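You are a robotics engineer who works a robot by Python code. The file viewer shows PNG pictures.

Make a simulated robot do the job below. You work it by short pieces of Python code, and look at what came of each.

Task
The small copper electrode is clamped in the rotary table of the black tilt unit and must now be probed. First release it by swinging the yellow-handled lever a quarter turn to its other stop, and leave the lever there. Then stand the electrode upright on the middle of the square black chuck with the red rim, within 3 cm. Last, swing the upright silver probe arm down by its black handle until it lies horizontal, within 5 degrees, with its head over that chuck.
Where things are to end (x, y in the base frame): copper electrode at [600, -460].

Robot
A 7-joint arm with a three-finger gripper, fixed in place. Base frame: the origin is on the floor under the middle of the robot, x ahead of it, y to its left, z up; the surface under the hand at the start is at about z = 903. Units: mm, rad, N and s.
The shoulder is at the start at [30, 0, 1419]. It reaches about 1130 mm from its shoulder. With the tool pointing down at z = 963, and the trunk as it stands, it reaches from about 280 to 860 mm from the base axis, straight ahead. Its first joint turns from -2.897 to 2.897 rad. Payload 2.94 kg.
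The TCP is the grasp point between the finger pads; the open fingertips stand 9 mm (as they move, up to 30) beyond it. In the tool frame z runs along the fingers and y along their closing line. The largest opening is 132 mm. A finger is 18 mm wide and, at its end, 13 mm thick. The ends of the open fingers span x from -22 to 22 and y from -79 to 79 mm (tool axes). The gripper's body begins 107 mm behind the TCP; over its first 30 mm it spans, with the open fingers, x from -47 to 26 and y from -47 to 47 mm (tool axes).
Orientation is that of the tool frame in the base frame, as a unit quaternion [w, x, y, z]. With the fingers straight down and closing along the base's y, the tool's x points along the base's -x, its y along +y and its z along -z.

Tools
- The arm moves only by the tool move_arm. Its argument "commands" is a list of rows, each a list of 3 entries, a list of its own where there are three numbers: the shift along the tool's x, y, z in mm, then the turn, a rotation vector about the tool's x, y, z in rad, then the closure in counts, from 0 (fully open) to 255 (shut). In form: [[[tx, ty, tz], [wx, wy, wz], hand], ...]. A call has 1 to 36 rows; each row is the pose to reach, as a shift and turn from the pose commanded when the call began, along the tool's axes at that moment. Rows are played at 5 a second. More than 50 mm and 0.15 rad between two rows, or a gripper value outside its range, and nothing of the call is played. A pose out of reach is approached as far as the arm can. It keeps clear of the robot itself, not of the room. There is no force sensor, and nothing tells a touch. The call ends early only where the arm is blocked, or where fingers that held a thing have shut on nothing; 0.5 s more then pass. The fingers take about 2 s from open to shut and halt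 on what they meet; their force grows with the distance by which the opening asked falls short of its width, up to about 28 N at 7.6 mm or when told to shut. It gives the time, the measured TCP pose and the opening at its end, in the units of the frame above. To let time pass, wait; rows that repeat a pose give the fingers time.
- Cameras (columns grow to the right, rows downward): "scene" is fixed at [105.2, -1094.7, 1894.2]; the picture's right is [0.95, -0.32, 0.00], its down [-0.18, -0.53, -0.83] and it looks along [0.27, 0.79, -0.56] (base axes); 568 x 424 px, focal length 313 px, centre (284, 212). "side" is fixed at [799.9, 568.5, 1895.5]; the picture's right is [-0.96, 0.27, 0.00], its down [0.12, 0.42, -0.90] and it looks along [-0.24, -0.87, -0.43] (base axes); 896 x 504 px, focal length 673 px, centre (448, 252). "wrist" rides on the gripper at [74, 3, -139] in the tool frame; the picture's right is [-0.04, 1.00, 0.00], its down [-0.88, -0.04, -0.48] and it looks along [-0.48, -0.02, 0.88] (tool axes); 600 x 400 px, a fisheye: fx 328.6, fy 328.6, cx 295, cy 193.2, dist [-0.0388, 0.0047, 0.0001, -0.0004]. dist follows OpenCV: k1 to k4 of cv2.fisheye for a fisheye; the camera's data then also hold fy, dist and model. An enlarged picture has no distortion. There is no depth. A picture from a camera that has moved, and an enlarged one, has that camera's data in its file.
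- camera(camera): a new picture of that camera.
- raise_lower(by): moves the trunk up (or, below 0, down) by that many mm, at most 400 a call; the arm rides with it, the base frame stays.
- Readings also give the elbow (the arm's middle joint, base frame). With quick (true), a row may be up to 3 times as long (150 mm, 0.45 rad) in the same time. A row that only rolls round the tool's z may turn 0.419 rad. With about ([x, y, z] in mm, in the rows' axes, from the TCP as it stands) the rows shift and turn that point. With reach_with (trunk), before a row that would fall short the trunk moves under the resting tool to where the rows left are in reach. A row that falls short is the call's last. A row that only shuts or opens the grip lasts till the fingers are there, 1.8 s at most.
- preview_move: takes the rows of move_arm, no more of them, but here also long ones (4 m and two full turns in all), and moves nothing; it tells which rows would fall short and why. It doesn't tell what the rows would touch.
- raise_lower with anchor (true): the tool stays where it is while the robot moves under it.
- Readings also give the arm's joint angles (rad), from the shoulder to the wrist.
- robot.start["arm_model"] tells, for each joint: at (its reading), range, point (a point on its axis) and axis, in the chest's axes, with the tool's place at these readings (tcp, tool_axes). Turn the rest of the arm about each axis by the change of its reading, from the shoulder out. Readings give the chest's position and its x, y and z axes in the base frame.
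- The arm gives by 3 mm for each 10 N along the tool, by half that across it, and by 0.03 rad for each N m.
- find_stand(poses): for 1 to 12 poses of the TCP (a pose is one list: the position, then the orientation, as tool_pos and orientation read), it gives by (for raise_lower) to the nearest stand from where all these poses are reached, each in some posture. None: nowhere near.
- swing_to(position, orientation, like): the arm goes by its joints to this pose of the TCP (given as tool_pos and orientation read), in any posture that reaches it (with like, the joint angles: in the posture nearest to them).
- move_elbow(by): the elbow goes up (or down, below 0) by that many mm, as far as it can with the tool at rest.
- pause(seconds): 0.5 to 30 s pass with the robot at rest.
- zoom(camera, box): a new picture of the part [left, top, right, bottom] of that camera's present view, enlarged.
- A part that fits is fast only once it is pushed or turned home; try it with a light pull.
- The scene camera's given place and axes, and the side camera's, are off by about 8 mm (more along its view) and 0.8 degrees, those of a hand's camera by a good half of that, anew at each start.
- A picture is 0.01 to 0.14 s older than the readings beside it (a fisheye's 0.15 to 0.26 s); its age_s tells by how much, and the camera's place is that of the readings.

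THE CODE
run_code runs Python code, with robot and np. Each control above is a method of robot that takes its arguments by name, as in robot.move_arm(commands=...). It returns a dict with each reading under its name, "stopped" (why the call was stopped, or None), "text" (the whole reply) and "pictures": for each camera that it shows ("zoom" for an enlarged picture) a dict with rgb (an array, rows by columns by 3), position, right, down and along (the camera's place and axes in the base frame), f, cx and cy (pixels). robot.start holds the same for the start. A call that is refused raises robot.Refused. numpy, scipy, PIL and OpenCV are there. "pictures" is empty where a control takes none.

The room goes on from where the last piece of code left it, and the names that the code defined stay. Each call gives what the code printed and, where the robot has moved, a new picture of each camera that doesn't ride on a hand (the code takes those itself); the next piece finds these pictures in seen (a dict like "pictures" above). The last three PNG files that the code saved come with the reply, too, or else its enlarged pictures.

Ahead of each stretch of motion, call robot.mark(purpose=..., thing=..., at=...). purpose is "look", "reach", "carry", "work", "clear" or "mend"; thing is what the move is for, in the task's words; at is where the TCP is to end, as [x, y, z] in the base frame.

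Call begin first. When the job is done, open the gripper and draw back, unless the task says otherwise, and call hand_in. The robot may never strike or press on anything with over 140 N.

Request:
begin()

```text
The code runs in /workdir/runs/start0.
t: 0.0
tool_pos: [284.8, -409.4, 1725.2]
orientation: [-0.001, 0.0, 1.0, 0.001]
finger_gap: 132.1
joint angles: [1.021, 0.202, -0.208, 1.347, 0.0, 1.798, -1.021]
elbow: [75.0, -77.1, 1861.4]
trunk travel left (down, up): [-483.0, 57.0]
chest position: [4.0, -2.9, 1419.0]
chest axes: [[1.0, 0.0002, -0.0021], [-0.0002, 1.0, 0.0017], [0.0021, -0.0017, 1.0]]
at 0 s; pictures: scene, side
```

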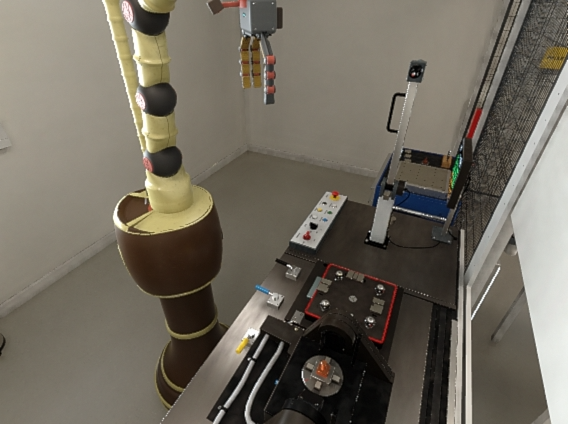

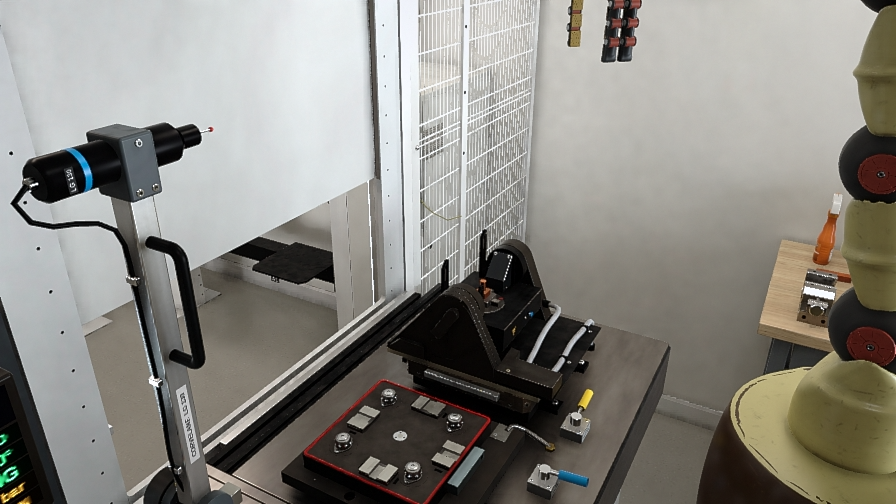

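```python
import json
from PIL import Image
print({k:(v if k not in('pictures',) else list(v)) for k,v in robot.start.items()})
for k,p in robot.start['pictures'].items(): print(k,{a:b for a,b in p.items() if a!='rgb'})
def save(p,name,scale=1):
    im=Image.fromarray(np.asarray(p['rgb']).astype(np.uint8))
    if scale!=1: im=im.resize((int(im.width*scale),int(im.height*scale)),Image.LANCZOS)
    im.save(name)
Z={}
def zoom(cam,box,name):
    r=robot.zoom(camera=cam,box=box); p=r['pictures']['zoom']; Z[name]=p; save(p,name+'.png'); print(name,p['rgb'].shape,{a:b for a,b in p.items() if a!='rgb'}); return p
zoom('scene',[220,300,360,420],'a1'); zoom('side',[430,230,610,350],'a2'); zoom('side',[490,370,640,504],'a3')
```

```text
{'stopped': None, 'text': 't: 0.0\ntool_pos: [284.8, -409.4, 1725.2]\norientation: [-0.001, 0.0, 1.0, 0.001]\nfinger_gap: 132.1\njoint angles: [1.021, 0.202, -0.208, 1.347, 0.0, 1.798, -1.021]\nelbow: [75.0, -77.1, 1861.4]\ntrunk travel left (down, up): [-483.0, 57.0]\nchest position: [4.0, -2.9, 1419.0]\nchest axes: [[1.0, 0.0002, -0.0021], [-0.0002, 1.0, 0.0017], [0.0021, -0.0017, 1.0]]', 't': 0.0, 'tool_pos': [284.8, -409.4, 1725.2], 'orientation': [-0.001, 0.0, 1.0, 0.001], 'finger_gap': 132.1, 'joint angles': [1.021, 0.202, -0.208, 1.347, 0.0, 1.798, -1.021], 'elbow': [75.0, -77.1, 1861.4], 'trunk travel left (down, up)': [-483.0, 57.0], 'chest position': [4.0, -2.9, 1419.0], 'chest axes': [[1.0, 0.0002, -0.0021], [-0.0002, 1.0, 0.0017], [0.0021, -0.0017, 1.0]], 'pictures': ['scene', 'wrist', 'side'], 'arm_model': {'at': [1.02014, 0.20298, -0.20857, 1.34774, 0.00052, 1.79804, -1.02032], 'range': [[-2.86234, 2.86234], [-1.46608, 2.05949], [-0.45379, 1.65806], [0.03491, 2.56563], [-2.86234, 2.86234], [-2.00713, 2.00713], [-3.00197, 3.00197]], 'point':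 [[27.3, 2.1, -176.9], [26.9, 2.4, 1.1], [50.1, -35.6, 220.2], [70.7, -69.6, 444.2], [132.9, -171.1, 514.9], [275.8, -404.0, 579.2], [276.1, -404.2, 509.2]], 'axis': [[0.0021, -0.0017, -1.0], [0.8522, 0.5232, 0.0009], [0.8522, 0.5232, 0.0009], [0.8522, 0.5232, 0.0009], [0.5091, -0.8297, 0.229], [0.8521, 0.5233, 0.0015], [0.0033, -0.0025, -1.0]], 'slides': [False, False, False, False, False, False, False], 'tcp': [276.7, -404.7, 311.2], 'tool_axes': [[-1.0, -0.0002, -0.0033], [-0.0002, 1.0, -0.0025], [0.0033, -0.0025, -1.0]]}}
scene {'position': array([  105.2, -1094.7,  1894.2]), 'right': array([ 0.9474, -0.3201,  0.    ]), 'down': array([-0.1782, -0.5274, -0.8307]), 'along': array([ 0.2659,  0.787 , -0.5567]), 'f': 312.8, 'cx': 284.0, 'cy': 212.0, 'age_s': 0.064}
wrist {'position': array([ 210.9, -407.6, 1866.2]), 'right': array([ 4.300e-02,  9.991e-01, -7.000e-04]), 'down': array([ 0.8786, -0.0374,  0.4761]), 'along': array([ 0.4757, -0.021 , -0.8794]), 'f': 328.6, 'cx': 295.0, 'cy': 193.2, 'fy': 328.6, 'dist': array([-0.0388,  0.0047,  0.0001, -0.0004]), 'model': 'fisheye', 'age_s': 0.19}
side {'position': array([ 799.9,  568.5, 1895.5]), 'right': array([-0.963 ,  0.2693,  0.    ]), 'down': array([ 0.117 ,  0.4183, -0.9008]), 'along': array([-0.2426, -0.8675, -0.4343]), 'f': 672.8, 'cx': 448.0, 'cy': 252.0, 'age_s': 0.048}
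a1 (424, 568, 3) {'position': array([  105.2, -1094.7,  1894.2]), 'right': array([ 0.9474, -0.3201,  0.    ]), 'down': array([-0.1782, -0.5274, -0.8307]), 'along': array([ 0.2659,  0.787 , -0.5567]), 'f': 1105.2, 'cx': 262.8, 'cy': -310.9, 'age_s': 0.064}
a2 (504, 896, 3) {'position': array([ 799.9,  568.5, 1895.5]), 'right': array([-0.963 ,  0.2693,  0.    ]), 'down': array([ 0.117 ,  0.4183, -0.9008]), 'along': array([-0.2426, -0.8675, -0.4343]), 'f': 2825.8, 'cx': 145.6, 'cy': 92.4, 'age_s': 0.048}
a3 (504, 896, 3) {'position': array([ 799.9,  568.5, 1895.5]), 'right': array([-0.963 ,  0.2693,  0.    ]), 'down': array([ 0.117 ,  0.4183, -0.9008]), 'along': array([-0.2426, -0.8675, -0.4343]), 'f': 2530.6, 'cx': 7.9, 'cy': -443.8, 'age_s': 0.048}
at 0 s; pictures: a1.png, a2.png, a3.png
```

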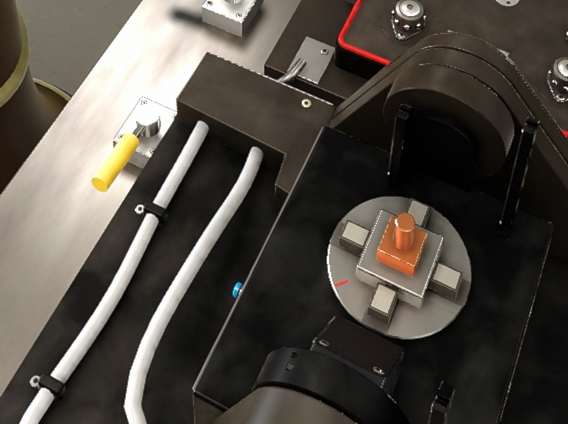

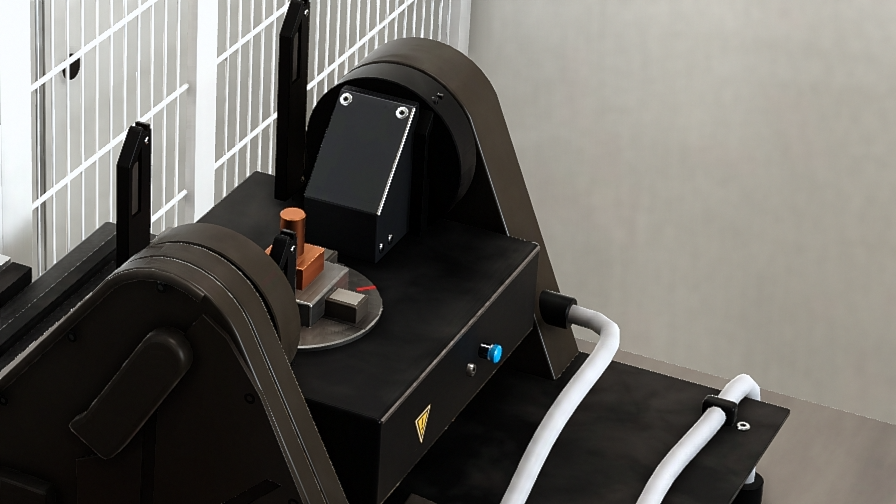

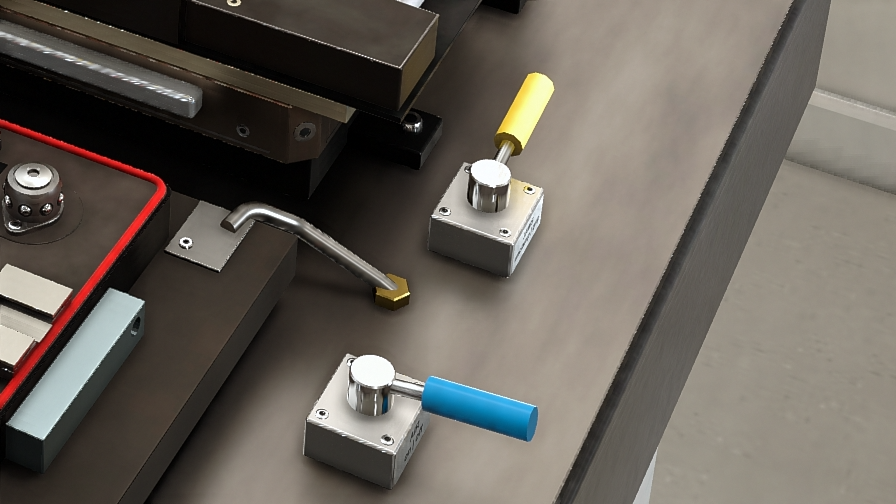

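```python
r=robot.camera(camera='wrist'); W0=r['pictures']['wrist']; save(W0,'w0.png',2)
save(robot.start['pictures']['scene'],'s0.png',2.5)
zoom('scene',[340,50,480,260],'a4')
```

```text
a4 (424, 568, 3) {'position': array([  105.2, -1094.7,  1894.2]), 'right': array([ 0.9474, -0.3201,  0.    ]), 'down': array([-0.1782, -0.5274, -0.8307]), 'along': array([ 0.2659,  0.787 , -0.5567]), 'f': 631.5, 'cx': 29.6, 'cy': 327.1, 'age_s': 0.064}
at 0 s; pictures: w0.png, s0.png, a4.png
```

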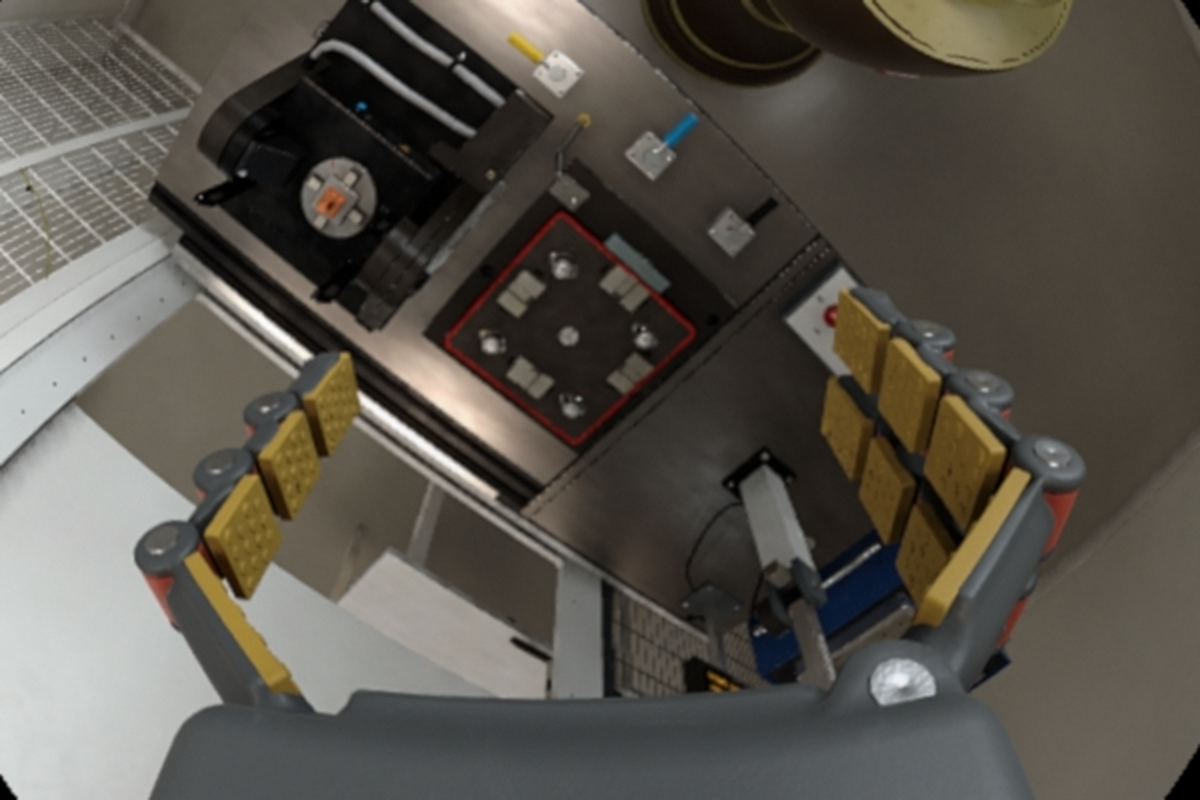

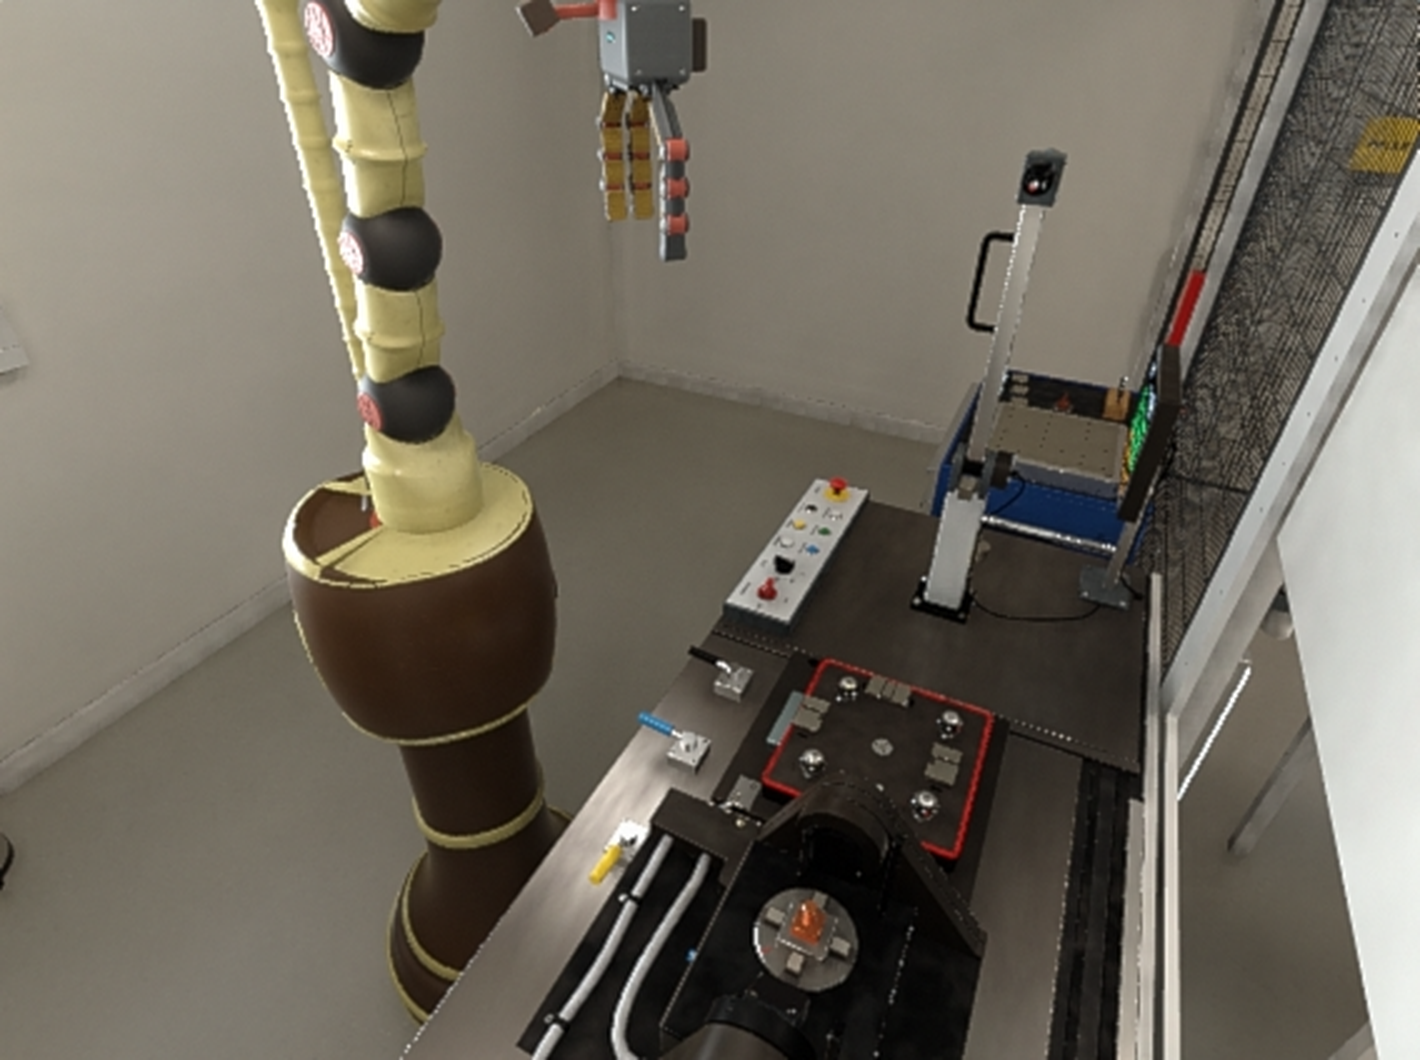

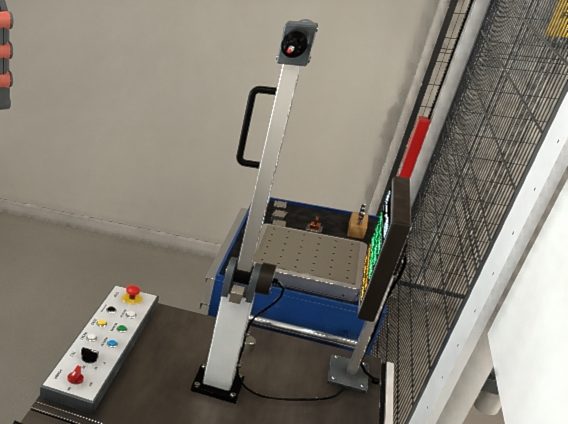

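```python
zoom('wrist',[240,0,330,60],'b1'); zoom('scene',[222,318,278,360],'b2'); zoom('side',[545,385,615,450],'b3')
```

```text
b1 (600, 600, 3) {'position': array([ 210.9, -407.6, 1866.2]), 'right': array([ 4.300e-02,  9.991e-01, -7.000e-04]), 'down': array([ 0.8786, -0.0374,  0.4761]), 'along': array([ 0.4757, -0.021 , -0.8794]), 'f': 1880.9, 'cx': 367.9, 'cy': 1352.3, 'age_s': 0.19}
b2 (424, 568, 3) {'position': array([  105.2, -1094.7,  1894.2]), 'right': array([ 0.9474, -0.3201,  0.    ]), 'down': array([-0.1782, -0.5274, -0.8307]), 'along': array([ 0.2659,  0.787 , -0.5567]), 'f': 3157.7, 'cx': 627.2, 'cy': -1070.1, 'age_s': 0.064}
b3 (504, 896, 3) {'position': array([ 799.9,  568.5, 1895.5]), 'right': array([-0.963 ,  0.2693,  0.    ]), 'down': array([ 0.117 ,  0.4183, -0.9008]), 'along': array([-0.2426, -0.8675, -0.4343]), 'f': 5217.0, 'cx': -575.5, 'cy': -1031.3, 'age_s': 0.048}
at 0 s; pictures: b1.png, b2.png, b3.png
```

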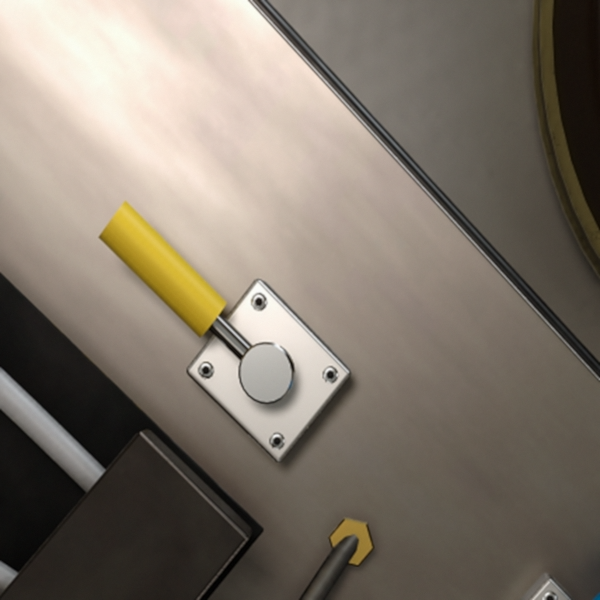

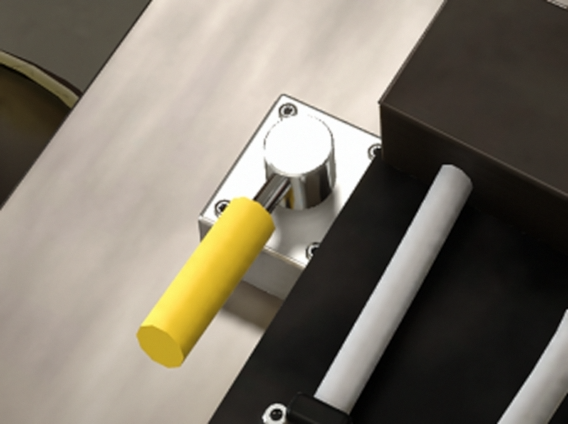

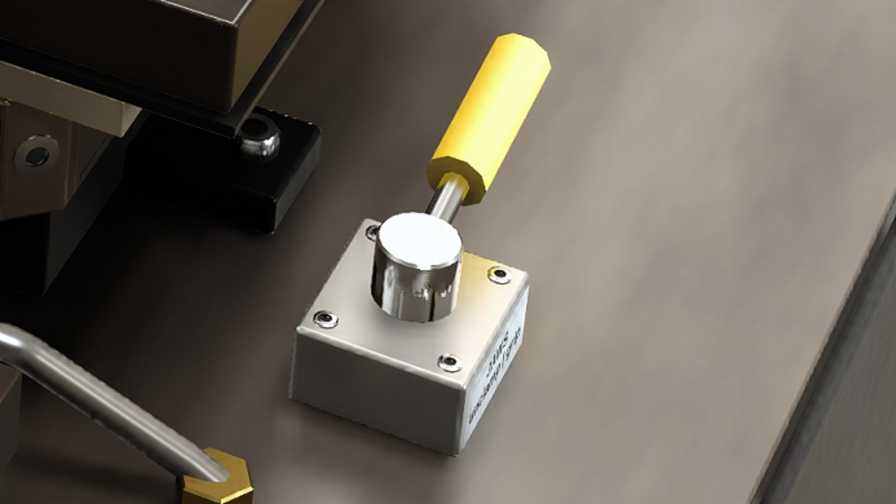

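```python
def ray(p,u,v):
    d=p['along']+p['right']*(u-p['cx'])/p['f']+p['down']*(v-p['cy'])/p['f']
    return np.array(p['position'],float),d/np.linalg.norm(d)
def tri(obs,show=True):
    A=np.zeros((3,3));b=np.zeros(3);R_=[]
    for n,u,v in obs:
        o,d=ray(Z[n],u,v);M=np.eye(3)-np.outer(d,d);A+=M;b+=M@o;R_.append((o,M))
    x=np.linalg.solve(A,b)
    return x.round(1),[round(float(np.linalg.norm(M@(x-o))),1) for o,M in R_]
def onz(n,u,v,z):
    o,d=ray(Z[n],u,v);return (o+d*(z-o[2])/d[2]).round(1)
print('hub',tri([('b1',265,372),('b2',298,145),('b3',419,239)]))
print('tip',tri([('b1',112,219),('b2',160,346),('b3',524,58)]))
zoom('wrist',[215,95,355,230],'c1'); zoom('scene',[298,255,405,350],'c2'); zoom('side',[295,372,505,504],'c3')
```

```text
hub (array([ 221.5, -448.9,  965.3]), [4.0, 14.1, 11.3])
tip (array([ 162.5, -507.9,  970.4]), [4.0, 13.5, 10.1])
c1 (600, 600, 3) {'position': array([ 210.9, -407.6, 1866.2]), 'right': array([ 4.300e-02,  9.991e-01, -7.000e-04]), 'down': array([ 0.8786, -0.0374,  0.4761]), 'along': array([ 0.4757, -0.021 , -0.8794]), 'f': 1336.3, 'cx': 344.3, 'cy': 434.4, 'age_s': 0.19}
c2 (424, 568, 3) {'position': array([  105.2, -1094.7,  1894.2]), 'right': array([ 0.9474, -0.3201,  0.    ]), 'down': array([-0.1782, -0.5274, -0.8307]), 'along': array([ 0.2659,  0.787 , -0.5567]), 'f': 1396.0, 'cx': -17.3, 'cy': -191.9, 'age_s': 0.064}
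c3 (504, 896, 3) {'position': array([ 799.9,  568.5, 1895.5]), 'right': array([-0.963 ,  0.2693,  0.    ]), 'down': array([ 0.117 ,  0.4183, -0.9008]), 'along': array([-0.2426, -0.8675, -0.4343]), 'f': 2569.0, 'cx': 631.3, 'cy': -458.2, 'age_s': 0.048}
at 0 s; pictures: c1.png, c2.png, c3.png
```

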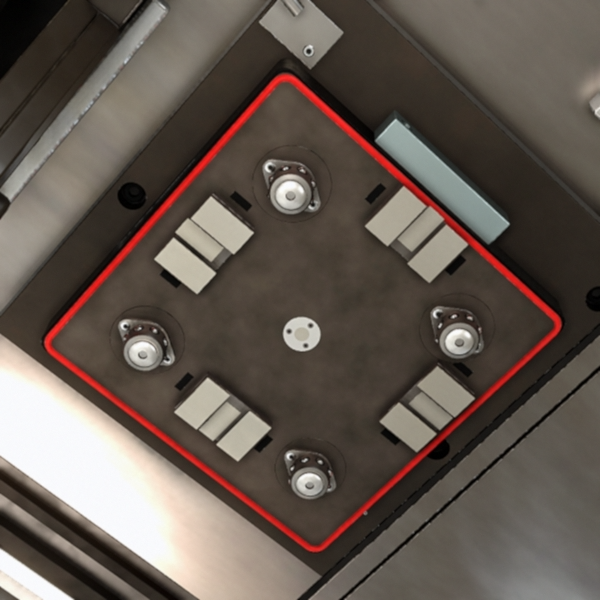

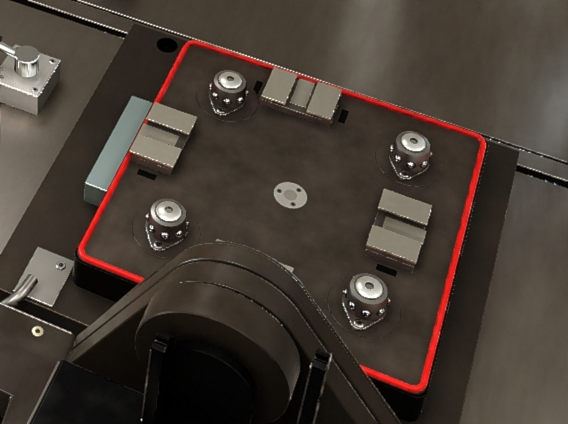

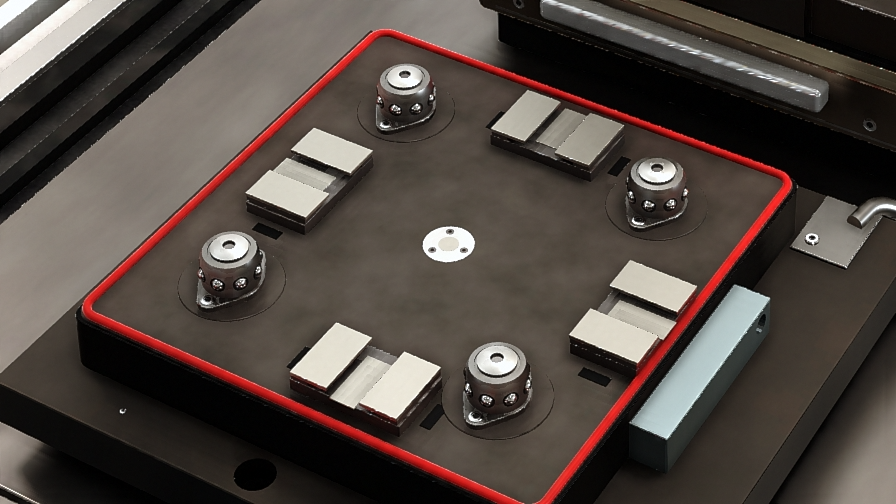

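```python
zoom('wrist',[140,70,200,130],'d1'); zoom('scene',[298,352,348,400],'d2'); zoom('side',[462,268,522,318],'d3')
```

```text
d1 (600, 600, 3) {'position': array([ 210.9, -407.6, 1866.2]), 'right': array([ 4.300e-02,  9.991e-01, -7.000e-04]), 'down': array([ 0.8786, -0.0374,  0.4761]), 'along': array([ 0.4757, -0.021 , -0.8794]), 'f': 2238.2, 'cx': 1252.3, 'cy': 1012.8, 'age_s': 0.19}
d2 (424, 568, 3) {'position': array([  105.2, -1094.7,  1894.2]), 'right': array([ 0.9474, -0.3201,  0.    ]), 'down': array([-0.1782, -0.5274, -0.8307]), 'along': array([ 0.2659,  0.787 , -0.5567]), 'f': 2763.0, 'cx': -60.5, 'cy': -1236.7, 'age_s': 0.064}
d3 (504, 896, 3) {'position': array([ 799.9,  568.5, 1895.5]), 'right': array([-0.963 ,  0.2693,  0.    ]), 'down': array([ 0.117 ,  0.4183, -0.9008]), 'along': array([-0.2426, -0.8675, -0.4343]), 'f': 6782.0, 'cx': 4.5, 'cy': -161.3, 'age_s': 0.048}
at 0 s; pictures: d1.png, d2.png, d3.png
```

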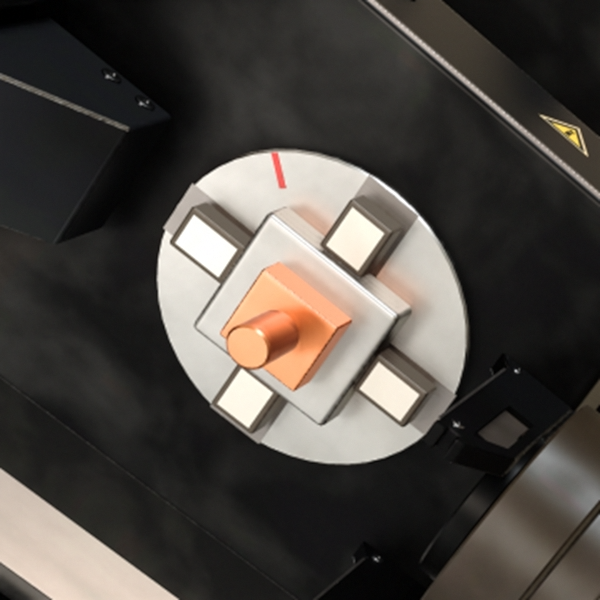

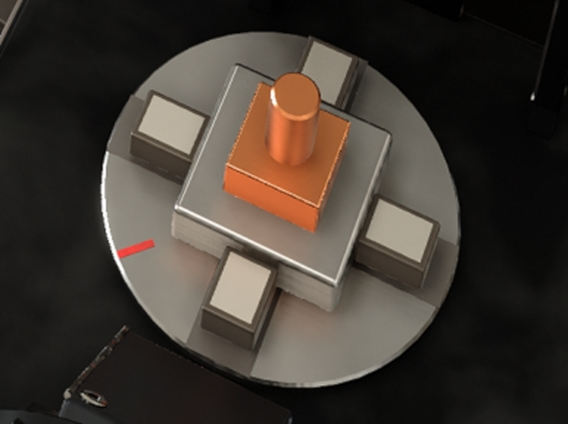

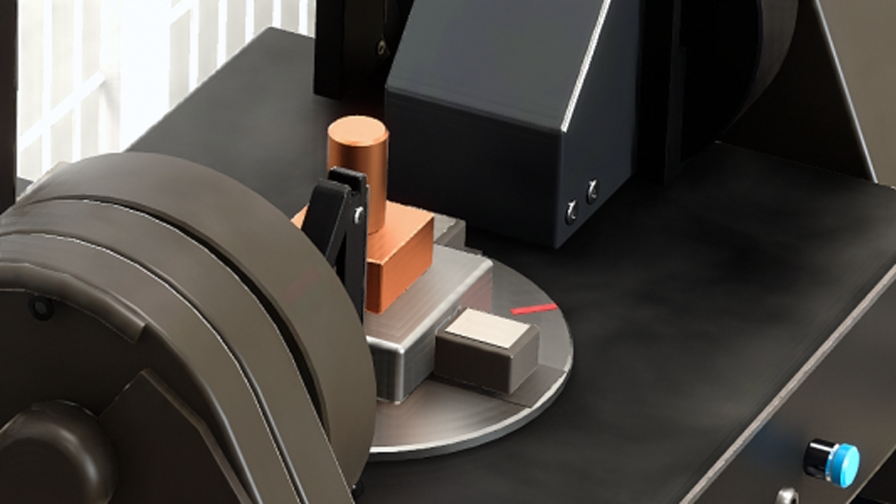

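```python
zoom('side',[100,215,260,385],'e1'); zoom('scene',[375,55,440,145],'e2'); zoom('scene',[360,165,420,250],'e3')
```

```text
e1 (504, 896, 3) {'position': array([ 799.9,  568.5, 1895.5]), 'right': array([-0.963 ,  0.2693,  0.    ]), 'down': array([ 0.117 ,  0.4183, -0.9008]), 'along': array([-0.2426, -0.8675, -0.4343]), 'f': 1994.7, 'cx': 1242.5, 'cy': 109.7, 'age_s': 0.048}
e2 (424, 568, 3) {'position': array([  105.2, -1094.7,  1894.2]), 'right': array([ 0.9474, -0.3201,  0.    ]), 'down': array([-0.1782, -0.5274, -0.8307]), 'along': array([ 0.2659,  0.787 , -0.5567]), 'f': 1473.6, 'cx': -297.8, 'cy': 739.6, 'age_s': 0.064}
e3 (424, 568, 3) {'position': array([  105.2, -1094.7,  1894.2]), 'right': array([ 0.9474, -0.3201,  0.    ]), 'down': array([-0.1782, -0.5274, -0.8307]), 'along': array([ 0.2659,  0.787 , -0.5567]), 'f': 1560.3, 'cx': -244.8, 'cy': 234.4, 'age_s': 0.064}
at 0 s; pictures: e1.png, e2.png, e3.png
```

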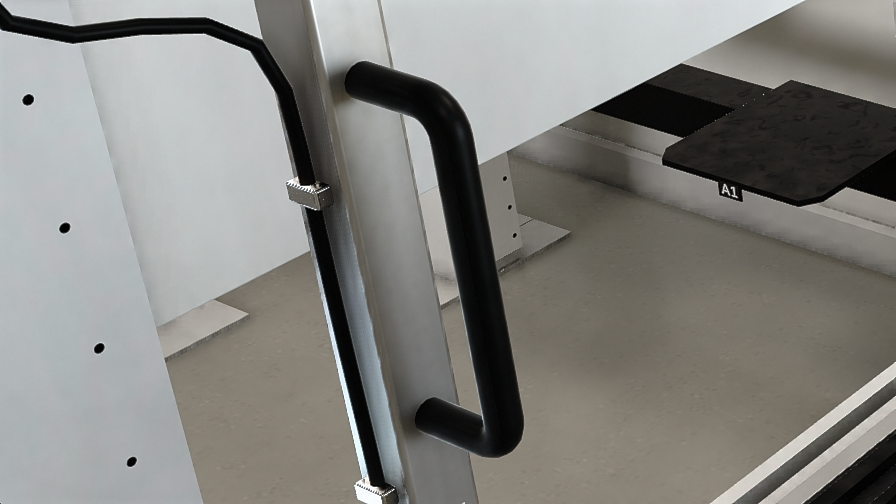

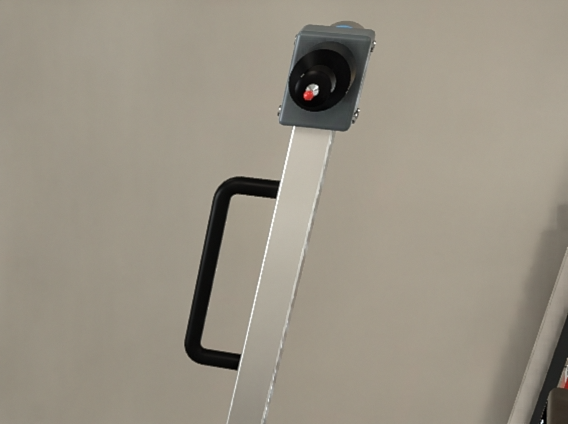

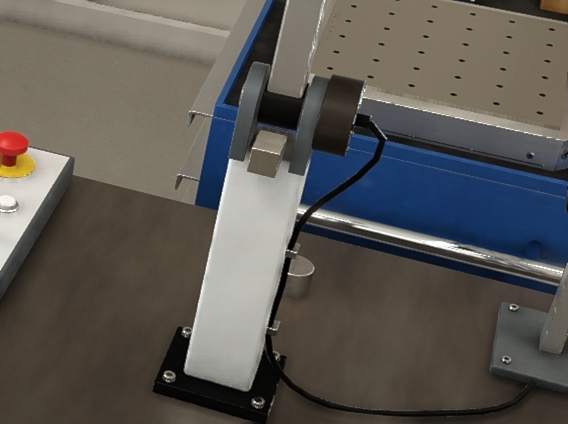

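```python
zoom('side',[120,430,260,504],'e4'); zoom('side',[0,105,230,240],'e5'); zoom('wrist',[345,215,455,350],'e6')
```

```text
e4 (504, 896, 3) {'position': array([ 799.9,  568.5, 1895.5]), 'right': array([-0.963 ,  0.2693,  0.    ]), 'down': array([ 0.117 ,  0.4183, -0.9008]), 'along': array([-0.2426, -0.8675, -0.4343]), 'f': 4306.1, 'cx': 2099.2, 'cy': -1108.8, 'age_s': 0.048}
e5 (504, 896, 3) {'position': array([ 799.9,  568.5, 1895.5]), 'right': array([-0.963 ,  0.2693,  0.    ]), 'down': array([ 0.117 ,  0.4183, -0.9008]), 'along': array([-0.2426, -0.8675, -0.4343]), 'f': 2511.9, 'cx': 1672.5, 'cy': 548.8, 'age_s': 0.048}
e6 (600, 600, 3) {'position': array([ 210.9, -407.6, 1866.2]), 'right': array([ 4.300e-02,  9.991e-01, -7.000e-04]), 'down': array([ 0.8786, -0.0374,  0.4761]), 'along': array([ 0.4757, -0.021 , -0.8794]), 'f': 1164.8, 'cx': -135.8, 'cy': -78.2, 'age_s': 0.19}
at 0 s; pictures: e4.png, e5.png, e6.png
```

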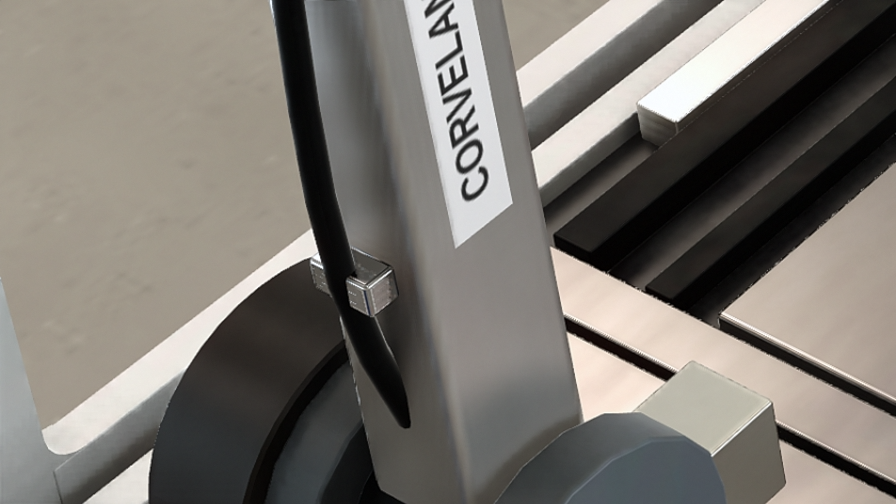

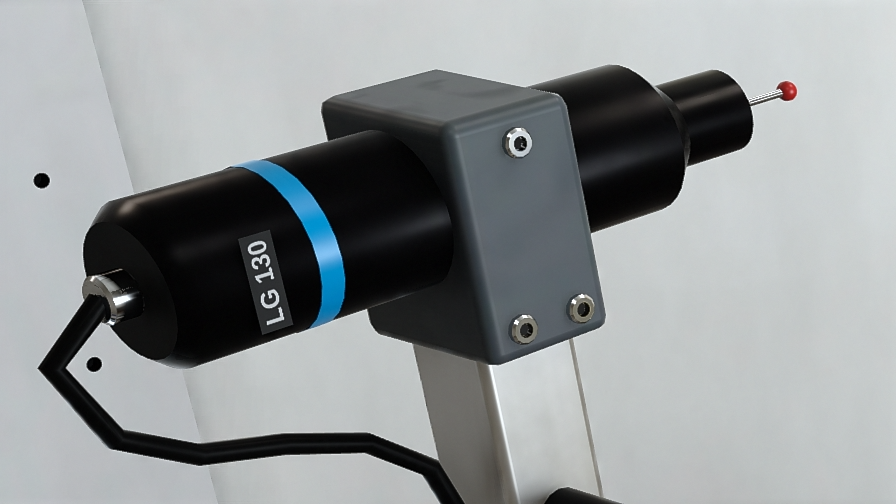

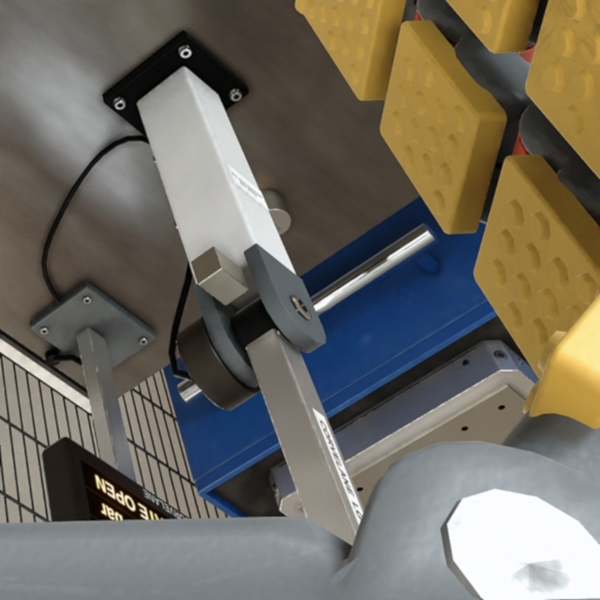

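```python
from scipy.spatial.transform import Rotation as Rot
from scipy.optimize import least_squares
def q2R(q): return Rot.from_quat([q[1],q[2],q[3],q[0]]).as_matrix()
def R2q(R): 
    q=Rot.from_matrix(R).as_quat(); return [float(q[3]),float(q[0]),float(q[1]),float(q[2])]
def camof(n):
    p=Z[n]['position']
    if np.linalg.norm(p-np.array([105.2,-1094.7,1894.2]))<1: return 0
    if np.linalg.norm(p-np.array([799.9,568.5,1895.5]))<1: return 1
    return 2
OBS={
'hub':[('b1',265,372),('b2',298,145),('b3',419,239)],
'ls1':[('b1',259,301),('b3',499,273),('b2',223,207)],
'ls2':[('b1',331,374),('b3',450,361),('b2',288,109)],
'ls3':[('b1',277,440),('b3',325,318),('b2',376,151)],
'ls4':[('b1',206,370),('b2',314,250)],
'cc':[('c1',302,333),('c2',291,195),('c3',448,244)],
'st1':[('c1',290,196),('c2',166,209),('c3',657,167)],
'st2':[('c1',458,341),('c2',229,78),('c3',497,357)],
'st3':[('c1',309,484),('c2',413,141),('c3',229,244)],
'st4':[('c1',142,353),('c2',368,285),('c3',404,74)],
'pin':[('d1',248,346),('d2',295,95),('d3',358,130)],
'rm1':[('d1',282,187),('d2',153,244),('d3',512,311)],
'rm2':[('d1',275,153),('d2',118,254),('d3',555,307)],
'ball':[('e2',308,95),('e5',787,91)],
'pb1':[('e3',169,376),('e6',185,51)],
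'pb2':[('e3',258,402),('e6',119,103)],
'pb3':[('e3',186,331),('e6',236,94)],
'mb1':[('e3',506,359),('e6',87,298)],
'mb2':[('e3',513,307),('e6',143,340)],
'sb1':[('e3',252,147),('e6',222,268),('e4',773,403)],
'sb2':[('e3',279,152),('e6',197,284),('e4',693,361)],
}
CP=np.zeros((3,6))
def campose(n,CP_=None):
    C=(CP if CP_ is None else CP_)[camof(n)];p=Z[n]
    R=np.stack([p['right'],p['down'],p['along']],1)
    return np.array(p['position'])+R@C[:3], R@Rot.from_rotvec(C[3:]).as_matrix()
def proj(n,X,CP_=None):
    o,R=campose(n,CP_);x=(np.asarray(X,float)-o)@R;p=Z[n]
    return np.stack([p['cx']+p['f']*x[...,0]/x[...,2],p['cy']+p['f']*x[...,1]/x[...,2]],-1)
def ray(n,u,v):
    o,R=campose(n);p=Z[n];d=R@np.array([(u-p['cx'])/p['f'],(v-p['cy'])/p['f'],1]);return o,d/np.linalg.norm(d)
def tri(obs):
    A=np.zeros((3,3));b=np.zeros(3);R_=[]
    for n,u,v in obs:
        o,d=ray(n,u,v);M=np.eye(3)-np.outer(d,d);A+=M;b+=M@o;R_.append((o,M))
    x=np.linalg.solve(A,b)
    return x.round(1),[round(float(np.linalg.norm(M@(x-o))),1) for o,M in R_]
def onz(n,u,v,z):
    o,d=ray(n,u,v);return (o+d*(z-o[2])/d[2]).round(1)
def ba():
    global CP,P
    names=list(OBS);X0=np.array([tri(OBS[k])[0] for k in names])
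    sig=np.array([[5,5,9,.009,.009,.009],[5,5,9,.009,.009,.009],[3,3,5,.005,.005,.005]])
    def res(x):
        C=x[:18].reshape(3,6);X=x[18:].reshape(-1,3);r=list((C/sig).ravel())
        for k,Xk in zip(names,X):
            for n,u,v in OBS[k]:
                dist=np.linalg.norm(Xk-Z[n]['position'])
                s=np.hypot(1.2,Z[n]['f']*(0.4/dist if camof(n)==2 else 0))
                r+=list((proj(n,Xk,C)-[u,v])/s)
        r+=list((X[names.index('cc')][:2]-[600,-460])/4)
        return np.array(r)
    s=least_squares(res,np.r_[CP.ravel(),X0.ravel()],x_scale='jac',loss='soft_l1')
    CP=s.x[:18].reshape(3,6);P=dict(zip(names,s.x[18:].reshape(-1,3)))
    print(CP.round(4))
    for k in names: print(k,P[k].round(1),[ (proj(n,P[k])-[u,v]).round(1).tolist() for n,u,v in OBS[k]])
np.set_printoptions(suppress=True,linewidth=150)
ba()
print('tip',tri([('b1',112,219),('b2',160,346),('b3',524,58)]))
```

```text
[[ 1.9797  2.1802  0.9269 -0.0125  0.0094 -0.0044]
 [-0.7593 -0.7448  5.3934 -0.004   0.0054 -0.0085]
 [ 0.1927 -0.9869 -4.7577  0.0014 -0.0021 -0.0018]]
hub [ 219.  -455.4  953.7] [[-0.0, 0.2], [-0.2, -0.0], [-0.0, 0.0]]
ls1 [ 191.8 -457.2  934.4] [[-0.2, 0.0], [0.2, 0.0], [0.2, -0.0]]
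ls2 [ 221.3 -427.4  934.6] [[-0.2, 0.2], [-0.4, 0.1], [-0.8, -0.2]]
ls3 [ 246.3 -452.9  934.1] [[-0.1, -0.2], [0.4, 0.0], [0.6, 0.0]]
ls4 [ 217.  -482.3  934.2] [[0.1, -0.9], [0.5, -0.1]]
cc [ 601.5 -458.3  983.2] [[-0.8, 0.5], [-0.9, -0.1], [-0.1, 0.1]]
st1 [ 488.9 -458.3 1009.5] [[0.2, -0.8], [2.1, -0.2], [0.3, 0.0]]
st2 [ 600.7 -346.3 1009. ] [[0.5, 0.5], [0.6, 0.5], [0.5, -0.0]]
st3 [ 713.1 -458.4 1008.5] [[-0.4, 0.1], [0.1, -0.3], [0.1, 0.2]]
st4 [ 601.2 -570.3 1008.5] [[0.5, 0.7], [0.7, 0.3], [1.0, 0.1]]
pin [ 343.7 -730.9 1153.5] [[0.3, 0.4], [0.1, 0.1], [0.2, -0.1]]
rm1 [ 303.9 -731.2 1099.6] [[-0.4, -0.2], [-0.3, -0.1], [-0.3, 0.1]]
rm2 [ 293.4 -730.7 1099.6] [[0.4, -0.4], [-0.3, 0.1], [-0.4, -0.2]]
ball [ 852.8 -208.4 1687.2] [[0.2, -0.3], [0.1, 0.2]]
pb1 [ 874.2 -124.1  924.4] [[-0.2, 0.1], [-0.0, 0.3]]
pb2 [ 934.2 -184.9  925. ] [[0.1, -0.1], [0.0, -0.1]]
pb3 [927.2 -69.1 925.9] [[-0.1, 0.0], [-0.0, 0.1]]
mb1 [1208.8 -203.1  920.8] [[-0.3, 0.3], [-0.0, 0.5]]
mb2 [1275.5 -136.1  921.7] [[0.2, -0.2], [0.0, -0.3]]
sb1 [ 879.  -162.8 1206.1] [[-1.3, -0.5], [-0.7, -0.5], [-0.2, -0.0]]
sb2 [ 895.3 -179.4 1206.3] [[-0.4, 0.9], [0.8, -0.1], [-0.2, -0.2]]
tip (array([ 159.5, -514.6,  959.1]), [0.5, 0.4, 0.9])
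at 0 s; pictures: none, as the robot has not moved
```

```python
U=np.array([1,-1,0])/2**.5; V=np.array([1,1,0])/2**.5; ZZ=np.array([0,0,1.])
B=np.stack([U,V,ZZ],1)
def uv(X): return (np.asarray(X)@B).round(1)
def xyz(u,v,z): return B@np.array([u,v,z],float)
def onplane(n,a,b,nrm,c):
    o,d=ray(n,a,b);return o+d*(c-o@nrm)/(d@nrm)
def T(name,obs):
    x,e=tri(obs);print(name,x,'uv',uv(x),e);return x
for k in P: print(k,uv(P[k]))
c=T('blockcorner',[('b3',466,386),('b1',353,374),('b2',283,94)])
print('table',uv(onplane('b3',456,456,V,uv(c)[1])))
T('tip',[('b1',112,219),('b2',160,346),('b3',524,58)])
T('grip start',[('b1',214,320),('b3',456,181)])
print('handle width',np.linalg.norm(onz('b1',125,202,958)-onz('b1',99,236,958)))
# electrode
T('cu near-robot/-v top',[('d1',265,268),('d2',226,166),('d3',433,213)])
T('cu near-robot/+v top',[('d1',337,326),('d2',261,84),('d3',383,264)])
T('cu far/+v top',[('d1',295,391),('d2',349,121)])
T('cu far/-v top',[('d1',221,331),('d2',320,205)])
T('cu near/-v bottom',[('d1',278,262),('d2',224,191),('d3',431,265)])
T('st near/-v top',[('d1',272,213),('d2',175,207),('d3',493,262)])
T('st near/+v top',[('d1',399,317),('d2',236,64),('d3',402,349)])
T('st far/+v top',[('d1',322,425),('d2',393,132)])
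T('st far/-v top',[('d1',194,326),('d2',340,282)])
T('st near/+v bottom',[('d1',412,309),('d3',399,404)])
T('jaw near top',[('d1',355,238),('d2',170,122),('d3',487,328)])
print('pin dia',np.linalg.norm(onz('d3',328,130,1153.5)-onz('d3',389,130,1153.5)))
# probe
T('handle top corner',[('e1',447,108),('e2',226,187)])
T('handle bottom corner',[('e1',502,438),('e2',194,352)])
T('handle top root',[('e1',356,78),('e2',279,189)])
T('handle bottom root',[('e1',427,414),('e2',240,362)])
```

```text
hub [ 476.9 -167.1  953.7]
ls1 [ 458.9 -187.7  934.4]
ls2 [ 458.7 -145.8  934.6]
ls3 [ 494.4 -146.1  934.1]
ls4 [ 494.4 -187.6  934.2]
cc [749.4 101.2 983.2]
st1 [ 669.8   21.7 1009.5]
st2 [ 669.6  179.9 1009. ]
st3 [ 828.4  180.2 1008.5]
st4 [ 828.4   21.9 1008.5]
pin [ 759.8 -273.7 1153.5]
rm1 [ 731.9 -302.2 1099.6]
rm2 [ 724.1 -309.2 1099.6]
ball [ 750.4  455.7 1687.2]
pb1 [705.9 530.4 924.4]
pb2 [791.4 529.8 925. ]
pb3 [704.5 606.8 925.9]
mb1 [998.4 711.1 920.8]
mb2 [998.1 805.7 921.7]
sb1 [ 736.7  506.4 1206.1]
sb2 [ 759.9  506.3 1206.3]
blockcorner [ 221.3 -418.6  932.6] uv [ 452.5 -139.5  932.6] [0.9, 1.0, 1.1]
table [ 452.1 -139.5  909.1]
tip [ 159.5 -514.6  959.1] uv [ 476.7 -251.1  959.1] [0.5, 0.4, 0.9]
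grip start [ 198.3 -475.7  953.5] uv [ 476.6 -196.2  953.5] [0.2, 0.2]
handle width 16.831518053936776
cu near-robot/-v top [ 324.5 -730.9 1128.7] uv [ 746.3 -287.4 1128.7] [0.5, 0.2, 0.3]
cu near-robot/+v top [ 343.5 -712.  1128.5] uv [ 746.4 -260.6 1128.5] [0.3, 0.5, 0.3]
cu far/+v top [ 363.2 -730.4 1128.6] uv [ 773.3 -259.6 1128.6] [0.1, 0.1]
cu far/-v top [ 344.  -749.7 1128.9] uv [ 773.4 -286.9 1128.9] [0.7, 0.7]
cu near/-v bottom [ 324.7 -731.3 1115.3] uv [ 746.7 -287.5 1115.3] [0.3, 0.2, 0.3]
st near/-v top [ 309.9 -730.3 1114.3] uv [ 735.5 -297.3 1114.3] [0.1, 0.4, 0.3]
st near/+v top [ 343.6 -696.8 1114.5] uv [ 735.7 -249.8 1114.5] [0.4, 0.4, 0.5]
st far/+v top [ 378.2 -730.5 1114.1] uv [ 784.  -249.1 1114.1] [0.3, 0.3]
st far/-v top [ 344.4 -764.6 1115. ] uv [ 784.2 -297.1 1115. ] [0.6, 0.6]
st near/+v bottom [ 343.7 -696.7 1100.5] uv [ 735.7 -249.6 1100.5] [0.3, 0.3]
jaw near top [ 319.2 -706.1 1111.6] uv [ 725.  -273.6 1111.6] [0.2, 0.2, 0.2]
pin dia 13.946325680981353
handle top corner [ 891.2  -92.9 1596. ] uv [ 695.9  564.5 1596. ] [0.2, 0.2]
handle bottom corner [ 893.   -92.3 1461.9] uv [ 696.7  566.2 1461.9] [0.1, 0.1]
handle top root [ 921.7 -118.3 1598.8] uv [ 735.4  568.1 1598.8] [0.8, 0.8]
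handle bottom root [ 920.9 -118.5 1459.6] uv [ 735.   567.4 1459.6] [0.6, 0.6]
at 0 s; pictures: none, as the robot has not moved
```

```python
T('box corner -v',[('b1',145,430),('b2',381,102)])
T('box corner +v',[('b1',252,530),('b3',236,27)])
zoom('wrist',[85,10,245,170],'f1'); zoom('scene',[270,305,400,424],'f2'); zoom('side',[425,220,560,340],'f3')
```

```text
box corner -v [ 237.4 -501.  1030.1] uv [ 522.1 -186.4 1030.1] [0.8, 0.8]
box corner +v [ 276.2 -461.1 1032.3] uv [ 521.3 -130.7 1032.3] [1.3, 1.3]
f1 (600, 600, 3) {'position': array([ 210.9, -407.6, 1866.2]), 'right': array([ 0.043 ,  0.9991, -0.0007]), 'down': array([ 0.8786, -0.0374,  0.4761]), 'along': array([ 0.4757, -0.021 , -0.8794]), 'f': 808.5, 'cx': 724.1, 'cy': 644.6, 'age_s': 0.19}
f2 (424, 568, 3) {'position': array([  105.2, -1094.7,  1894.2]), 'right': array([ 0.9474, -0.3201,  0.    ]), 'down': array([-0.1782, -0.5274, -0.8307]), 'along': array([ 0.2659,  0.787 , -0.5567]), 'f': 1114.5, 'cx': 102.3, 'cy': -331.4, 'age_s': 0.064}
f3 (504, 896, 3) {'position': array([ 799.9,  568.5, 1895.5]), 'right': array([-0.963 ,  0.2693,  0.    ]), 'down': array([ 0.117 ,  0.4183, -0.9008]), 'along': array([-0.2426, -0.8675, -0.4343]), 'f': 2825.8, 'cx': 261.1, 'cy': 134.4, 'age_s': 0.048}
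at 0 s; pictures: f1.png, f2.png, f3.png
```

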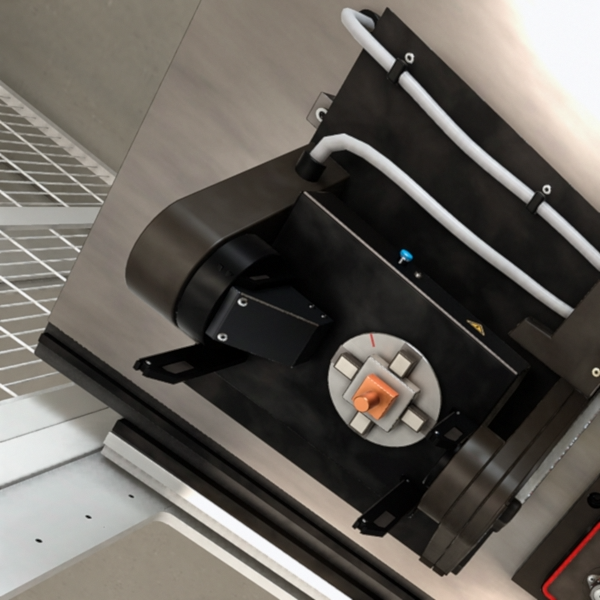

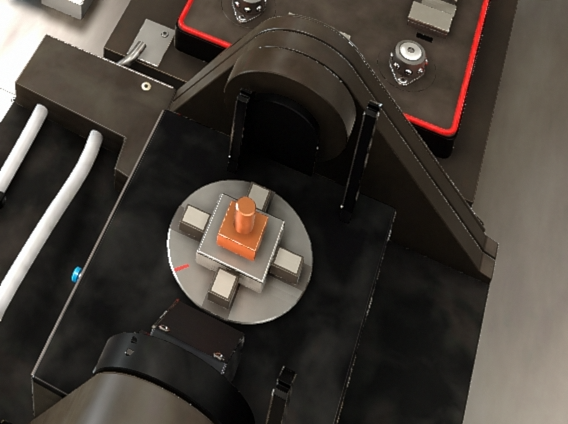

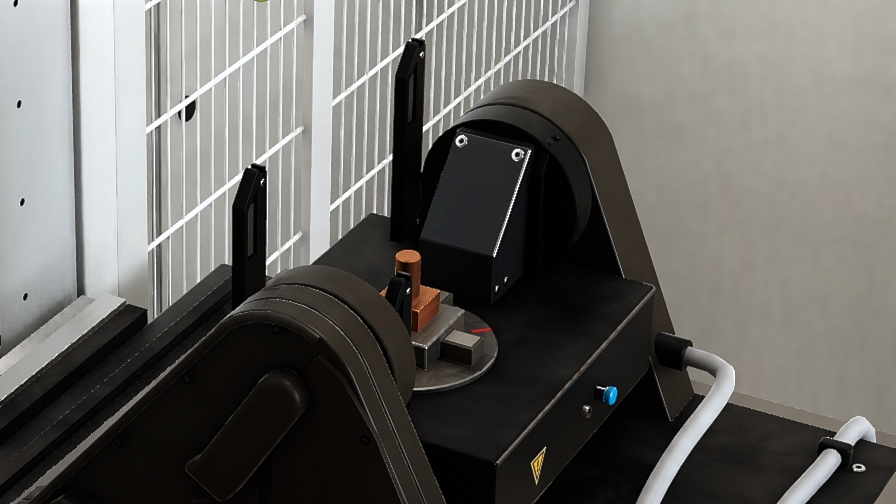

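```python
T('post1',[('f1',436,442),('f2',243,94),('f3',402,275)])
T('post2',[('f1',357,525),('f2',374,106),('f3',257,167)])
T('post3',[('f1',139,364),('f2',286,374),('f3',416,41)])
T('slope screw top near',[('f1',242,302),('f2',166,328),('f3',517,154)])
T('slope screw top far',[('f1',222,337),('f2',228,355),('f3',461,141)])
T('slope low near',[('f1',319,324),('f2',180,300),('f3',495,256)])
T('cradle corner',[('f1',304,191),('f2',33,377),('f3',655,287)])
T('cradle corner2',[('f1',522,374),('f2',163,111),('f3',497,463)])
T('plate screw',[('f1',547,189),('b2',275,414)])
T('plate screw2',[('f1',409,58),('f3',858,467)])
print('cheek top',uv(onplane('f3',265,295,U,760)),uv(onplane('f2',300,25,U,760)),uv(onplane('f3',540,85,U,760)))
zoom('side',[545,0,665,70],'g1'); zoom('scene',[195,0,305,110],'g2')
```

```text
post1 [ 371.  -664.6 1179.3] uv [ 732.3 -207.6 1179.3] [2.4, 1.9, 1.3]
post2 [ 431.8 -729.  1221.2] uv [ 820.8 -210.2 1221.2] [1.9, 2.2, 1.0]
post3 [ 297.7 -861.3 1223.1] uv [ 819.5 -398.5 1223.1] [4.2, 3.7, 1.6]
slope screw top near [ 257.4 -796.1 1174.3] uv [ 744.9 -380.9 1174.3] [0.4, 0.5, 0.3]
slope screw top far [ 284.1 -821.6 1174. ] uv [ 781.8 -380.1 1174. ] [1.7, 3.4, 1.8]
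slope low near [ 281.3 -762.6 1127.9] uv [ 738.1 -340.3 1127.9] [1.1, 1.8, 0.9]
cradle corner [ 180.2 -762.1 1093.6] uv [ 666.3 -411.5 1093.6] [0.7, 0.9, 0.6]
cradle corner2 [ 334.4 -605.4 1092.8] uv [ 664.5 -191.6 1092.8] [2.8, 1.9, 2.0]
plate screw [ 184.8 -574.7 1004. ] uv [ 537.  -275.7 1004. ] [0.0, 0.0]
plate screw2 [  80.2 -680.8 1004.3] uv [ 538.1 -424.7 1004.3] [0.1, 0.1]
cheek top [ 760.  -111.1 1207.3] [ 760.  -185.2 1244.7] [ 760.  -445.3 1188.4]
g1 (504, 896, 3) {'position': array([ 799.9,  568.5, 1895.5]), 'right': array([-0.963 ,  0.2693,  0.    ]), 'down': array([ 0.117 ,  0.4183, -0.9008]), 'along': array([-0.2426, -0.8675, -0.4343]), 'f': 4844.3, 'cx': -682.4, 'cy': 1814.4, 'age_s': 0.048}
g2 (424, 568, 3) {'position': array([  105.2, -1094.7,  1894.2]), 'right': array([ 0.9474, -0.3201,  0.    ]), 'down': array([-0.1782, -0.5274, -0.8307]), 'along': array([ 0.2659,  0.787 , -0.5567]), 'f': 1205.7, 'cx': 415.1, 'cy': 817.2, 'age_s': 0.064}
at 0 s; pictures: g1.png, g2.png
```

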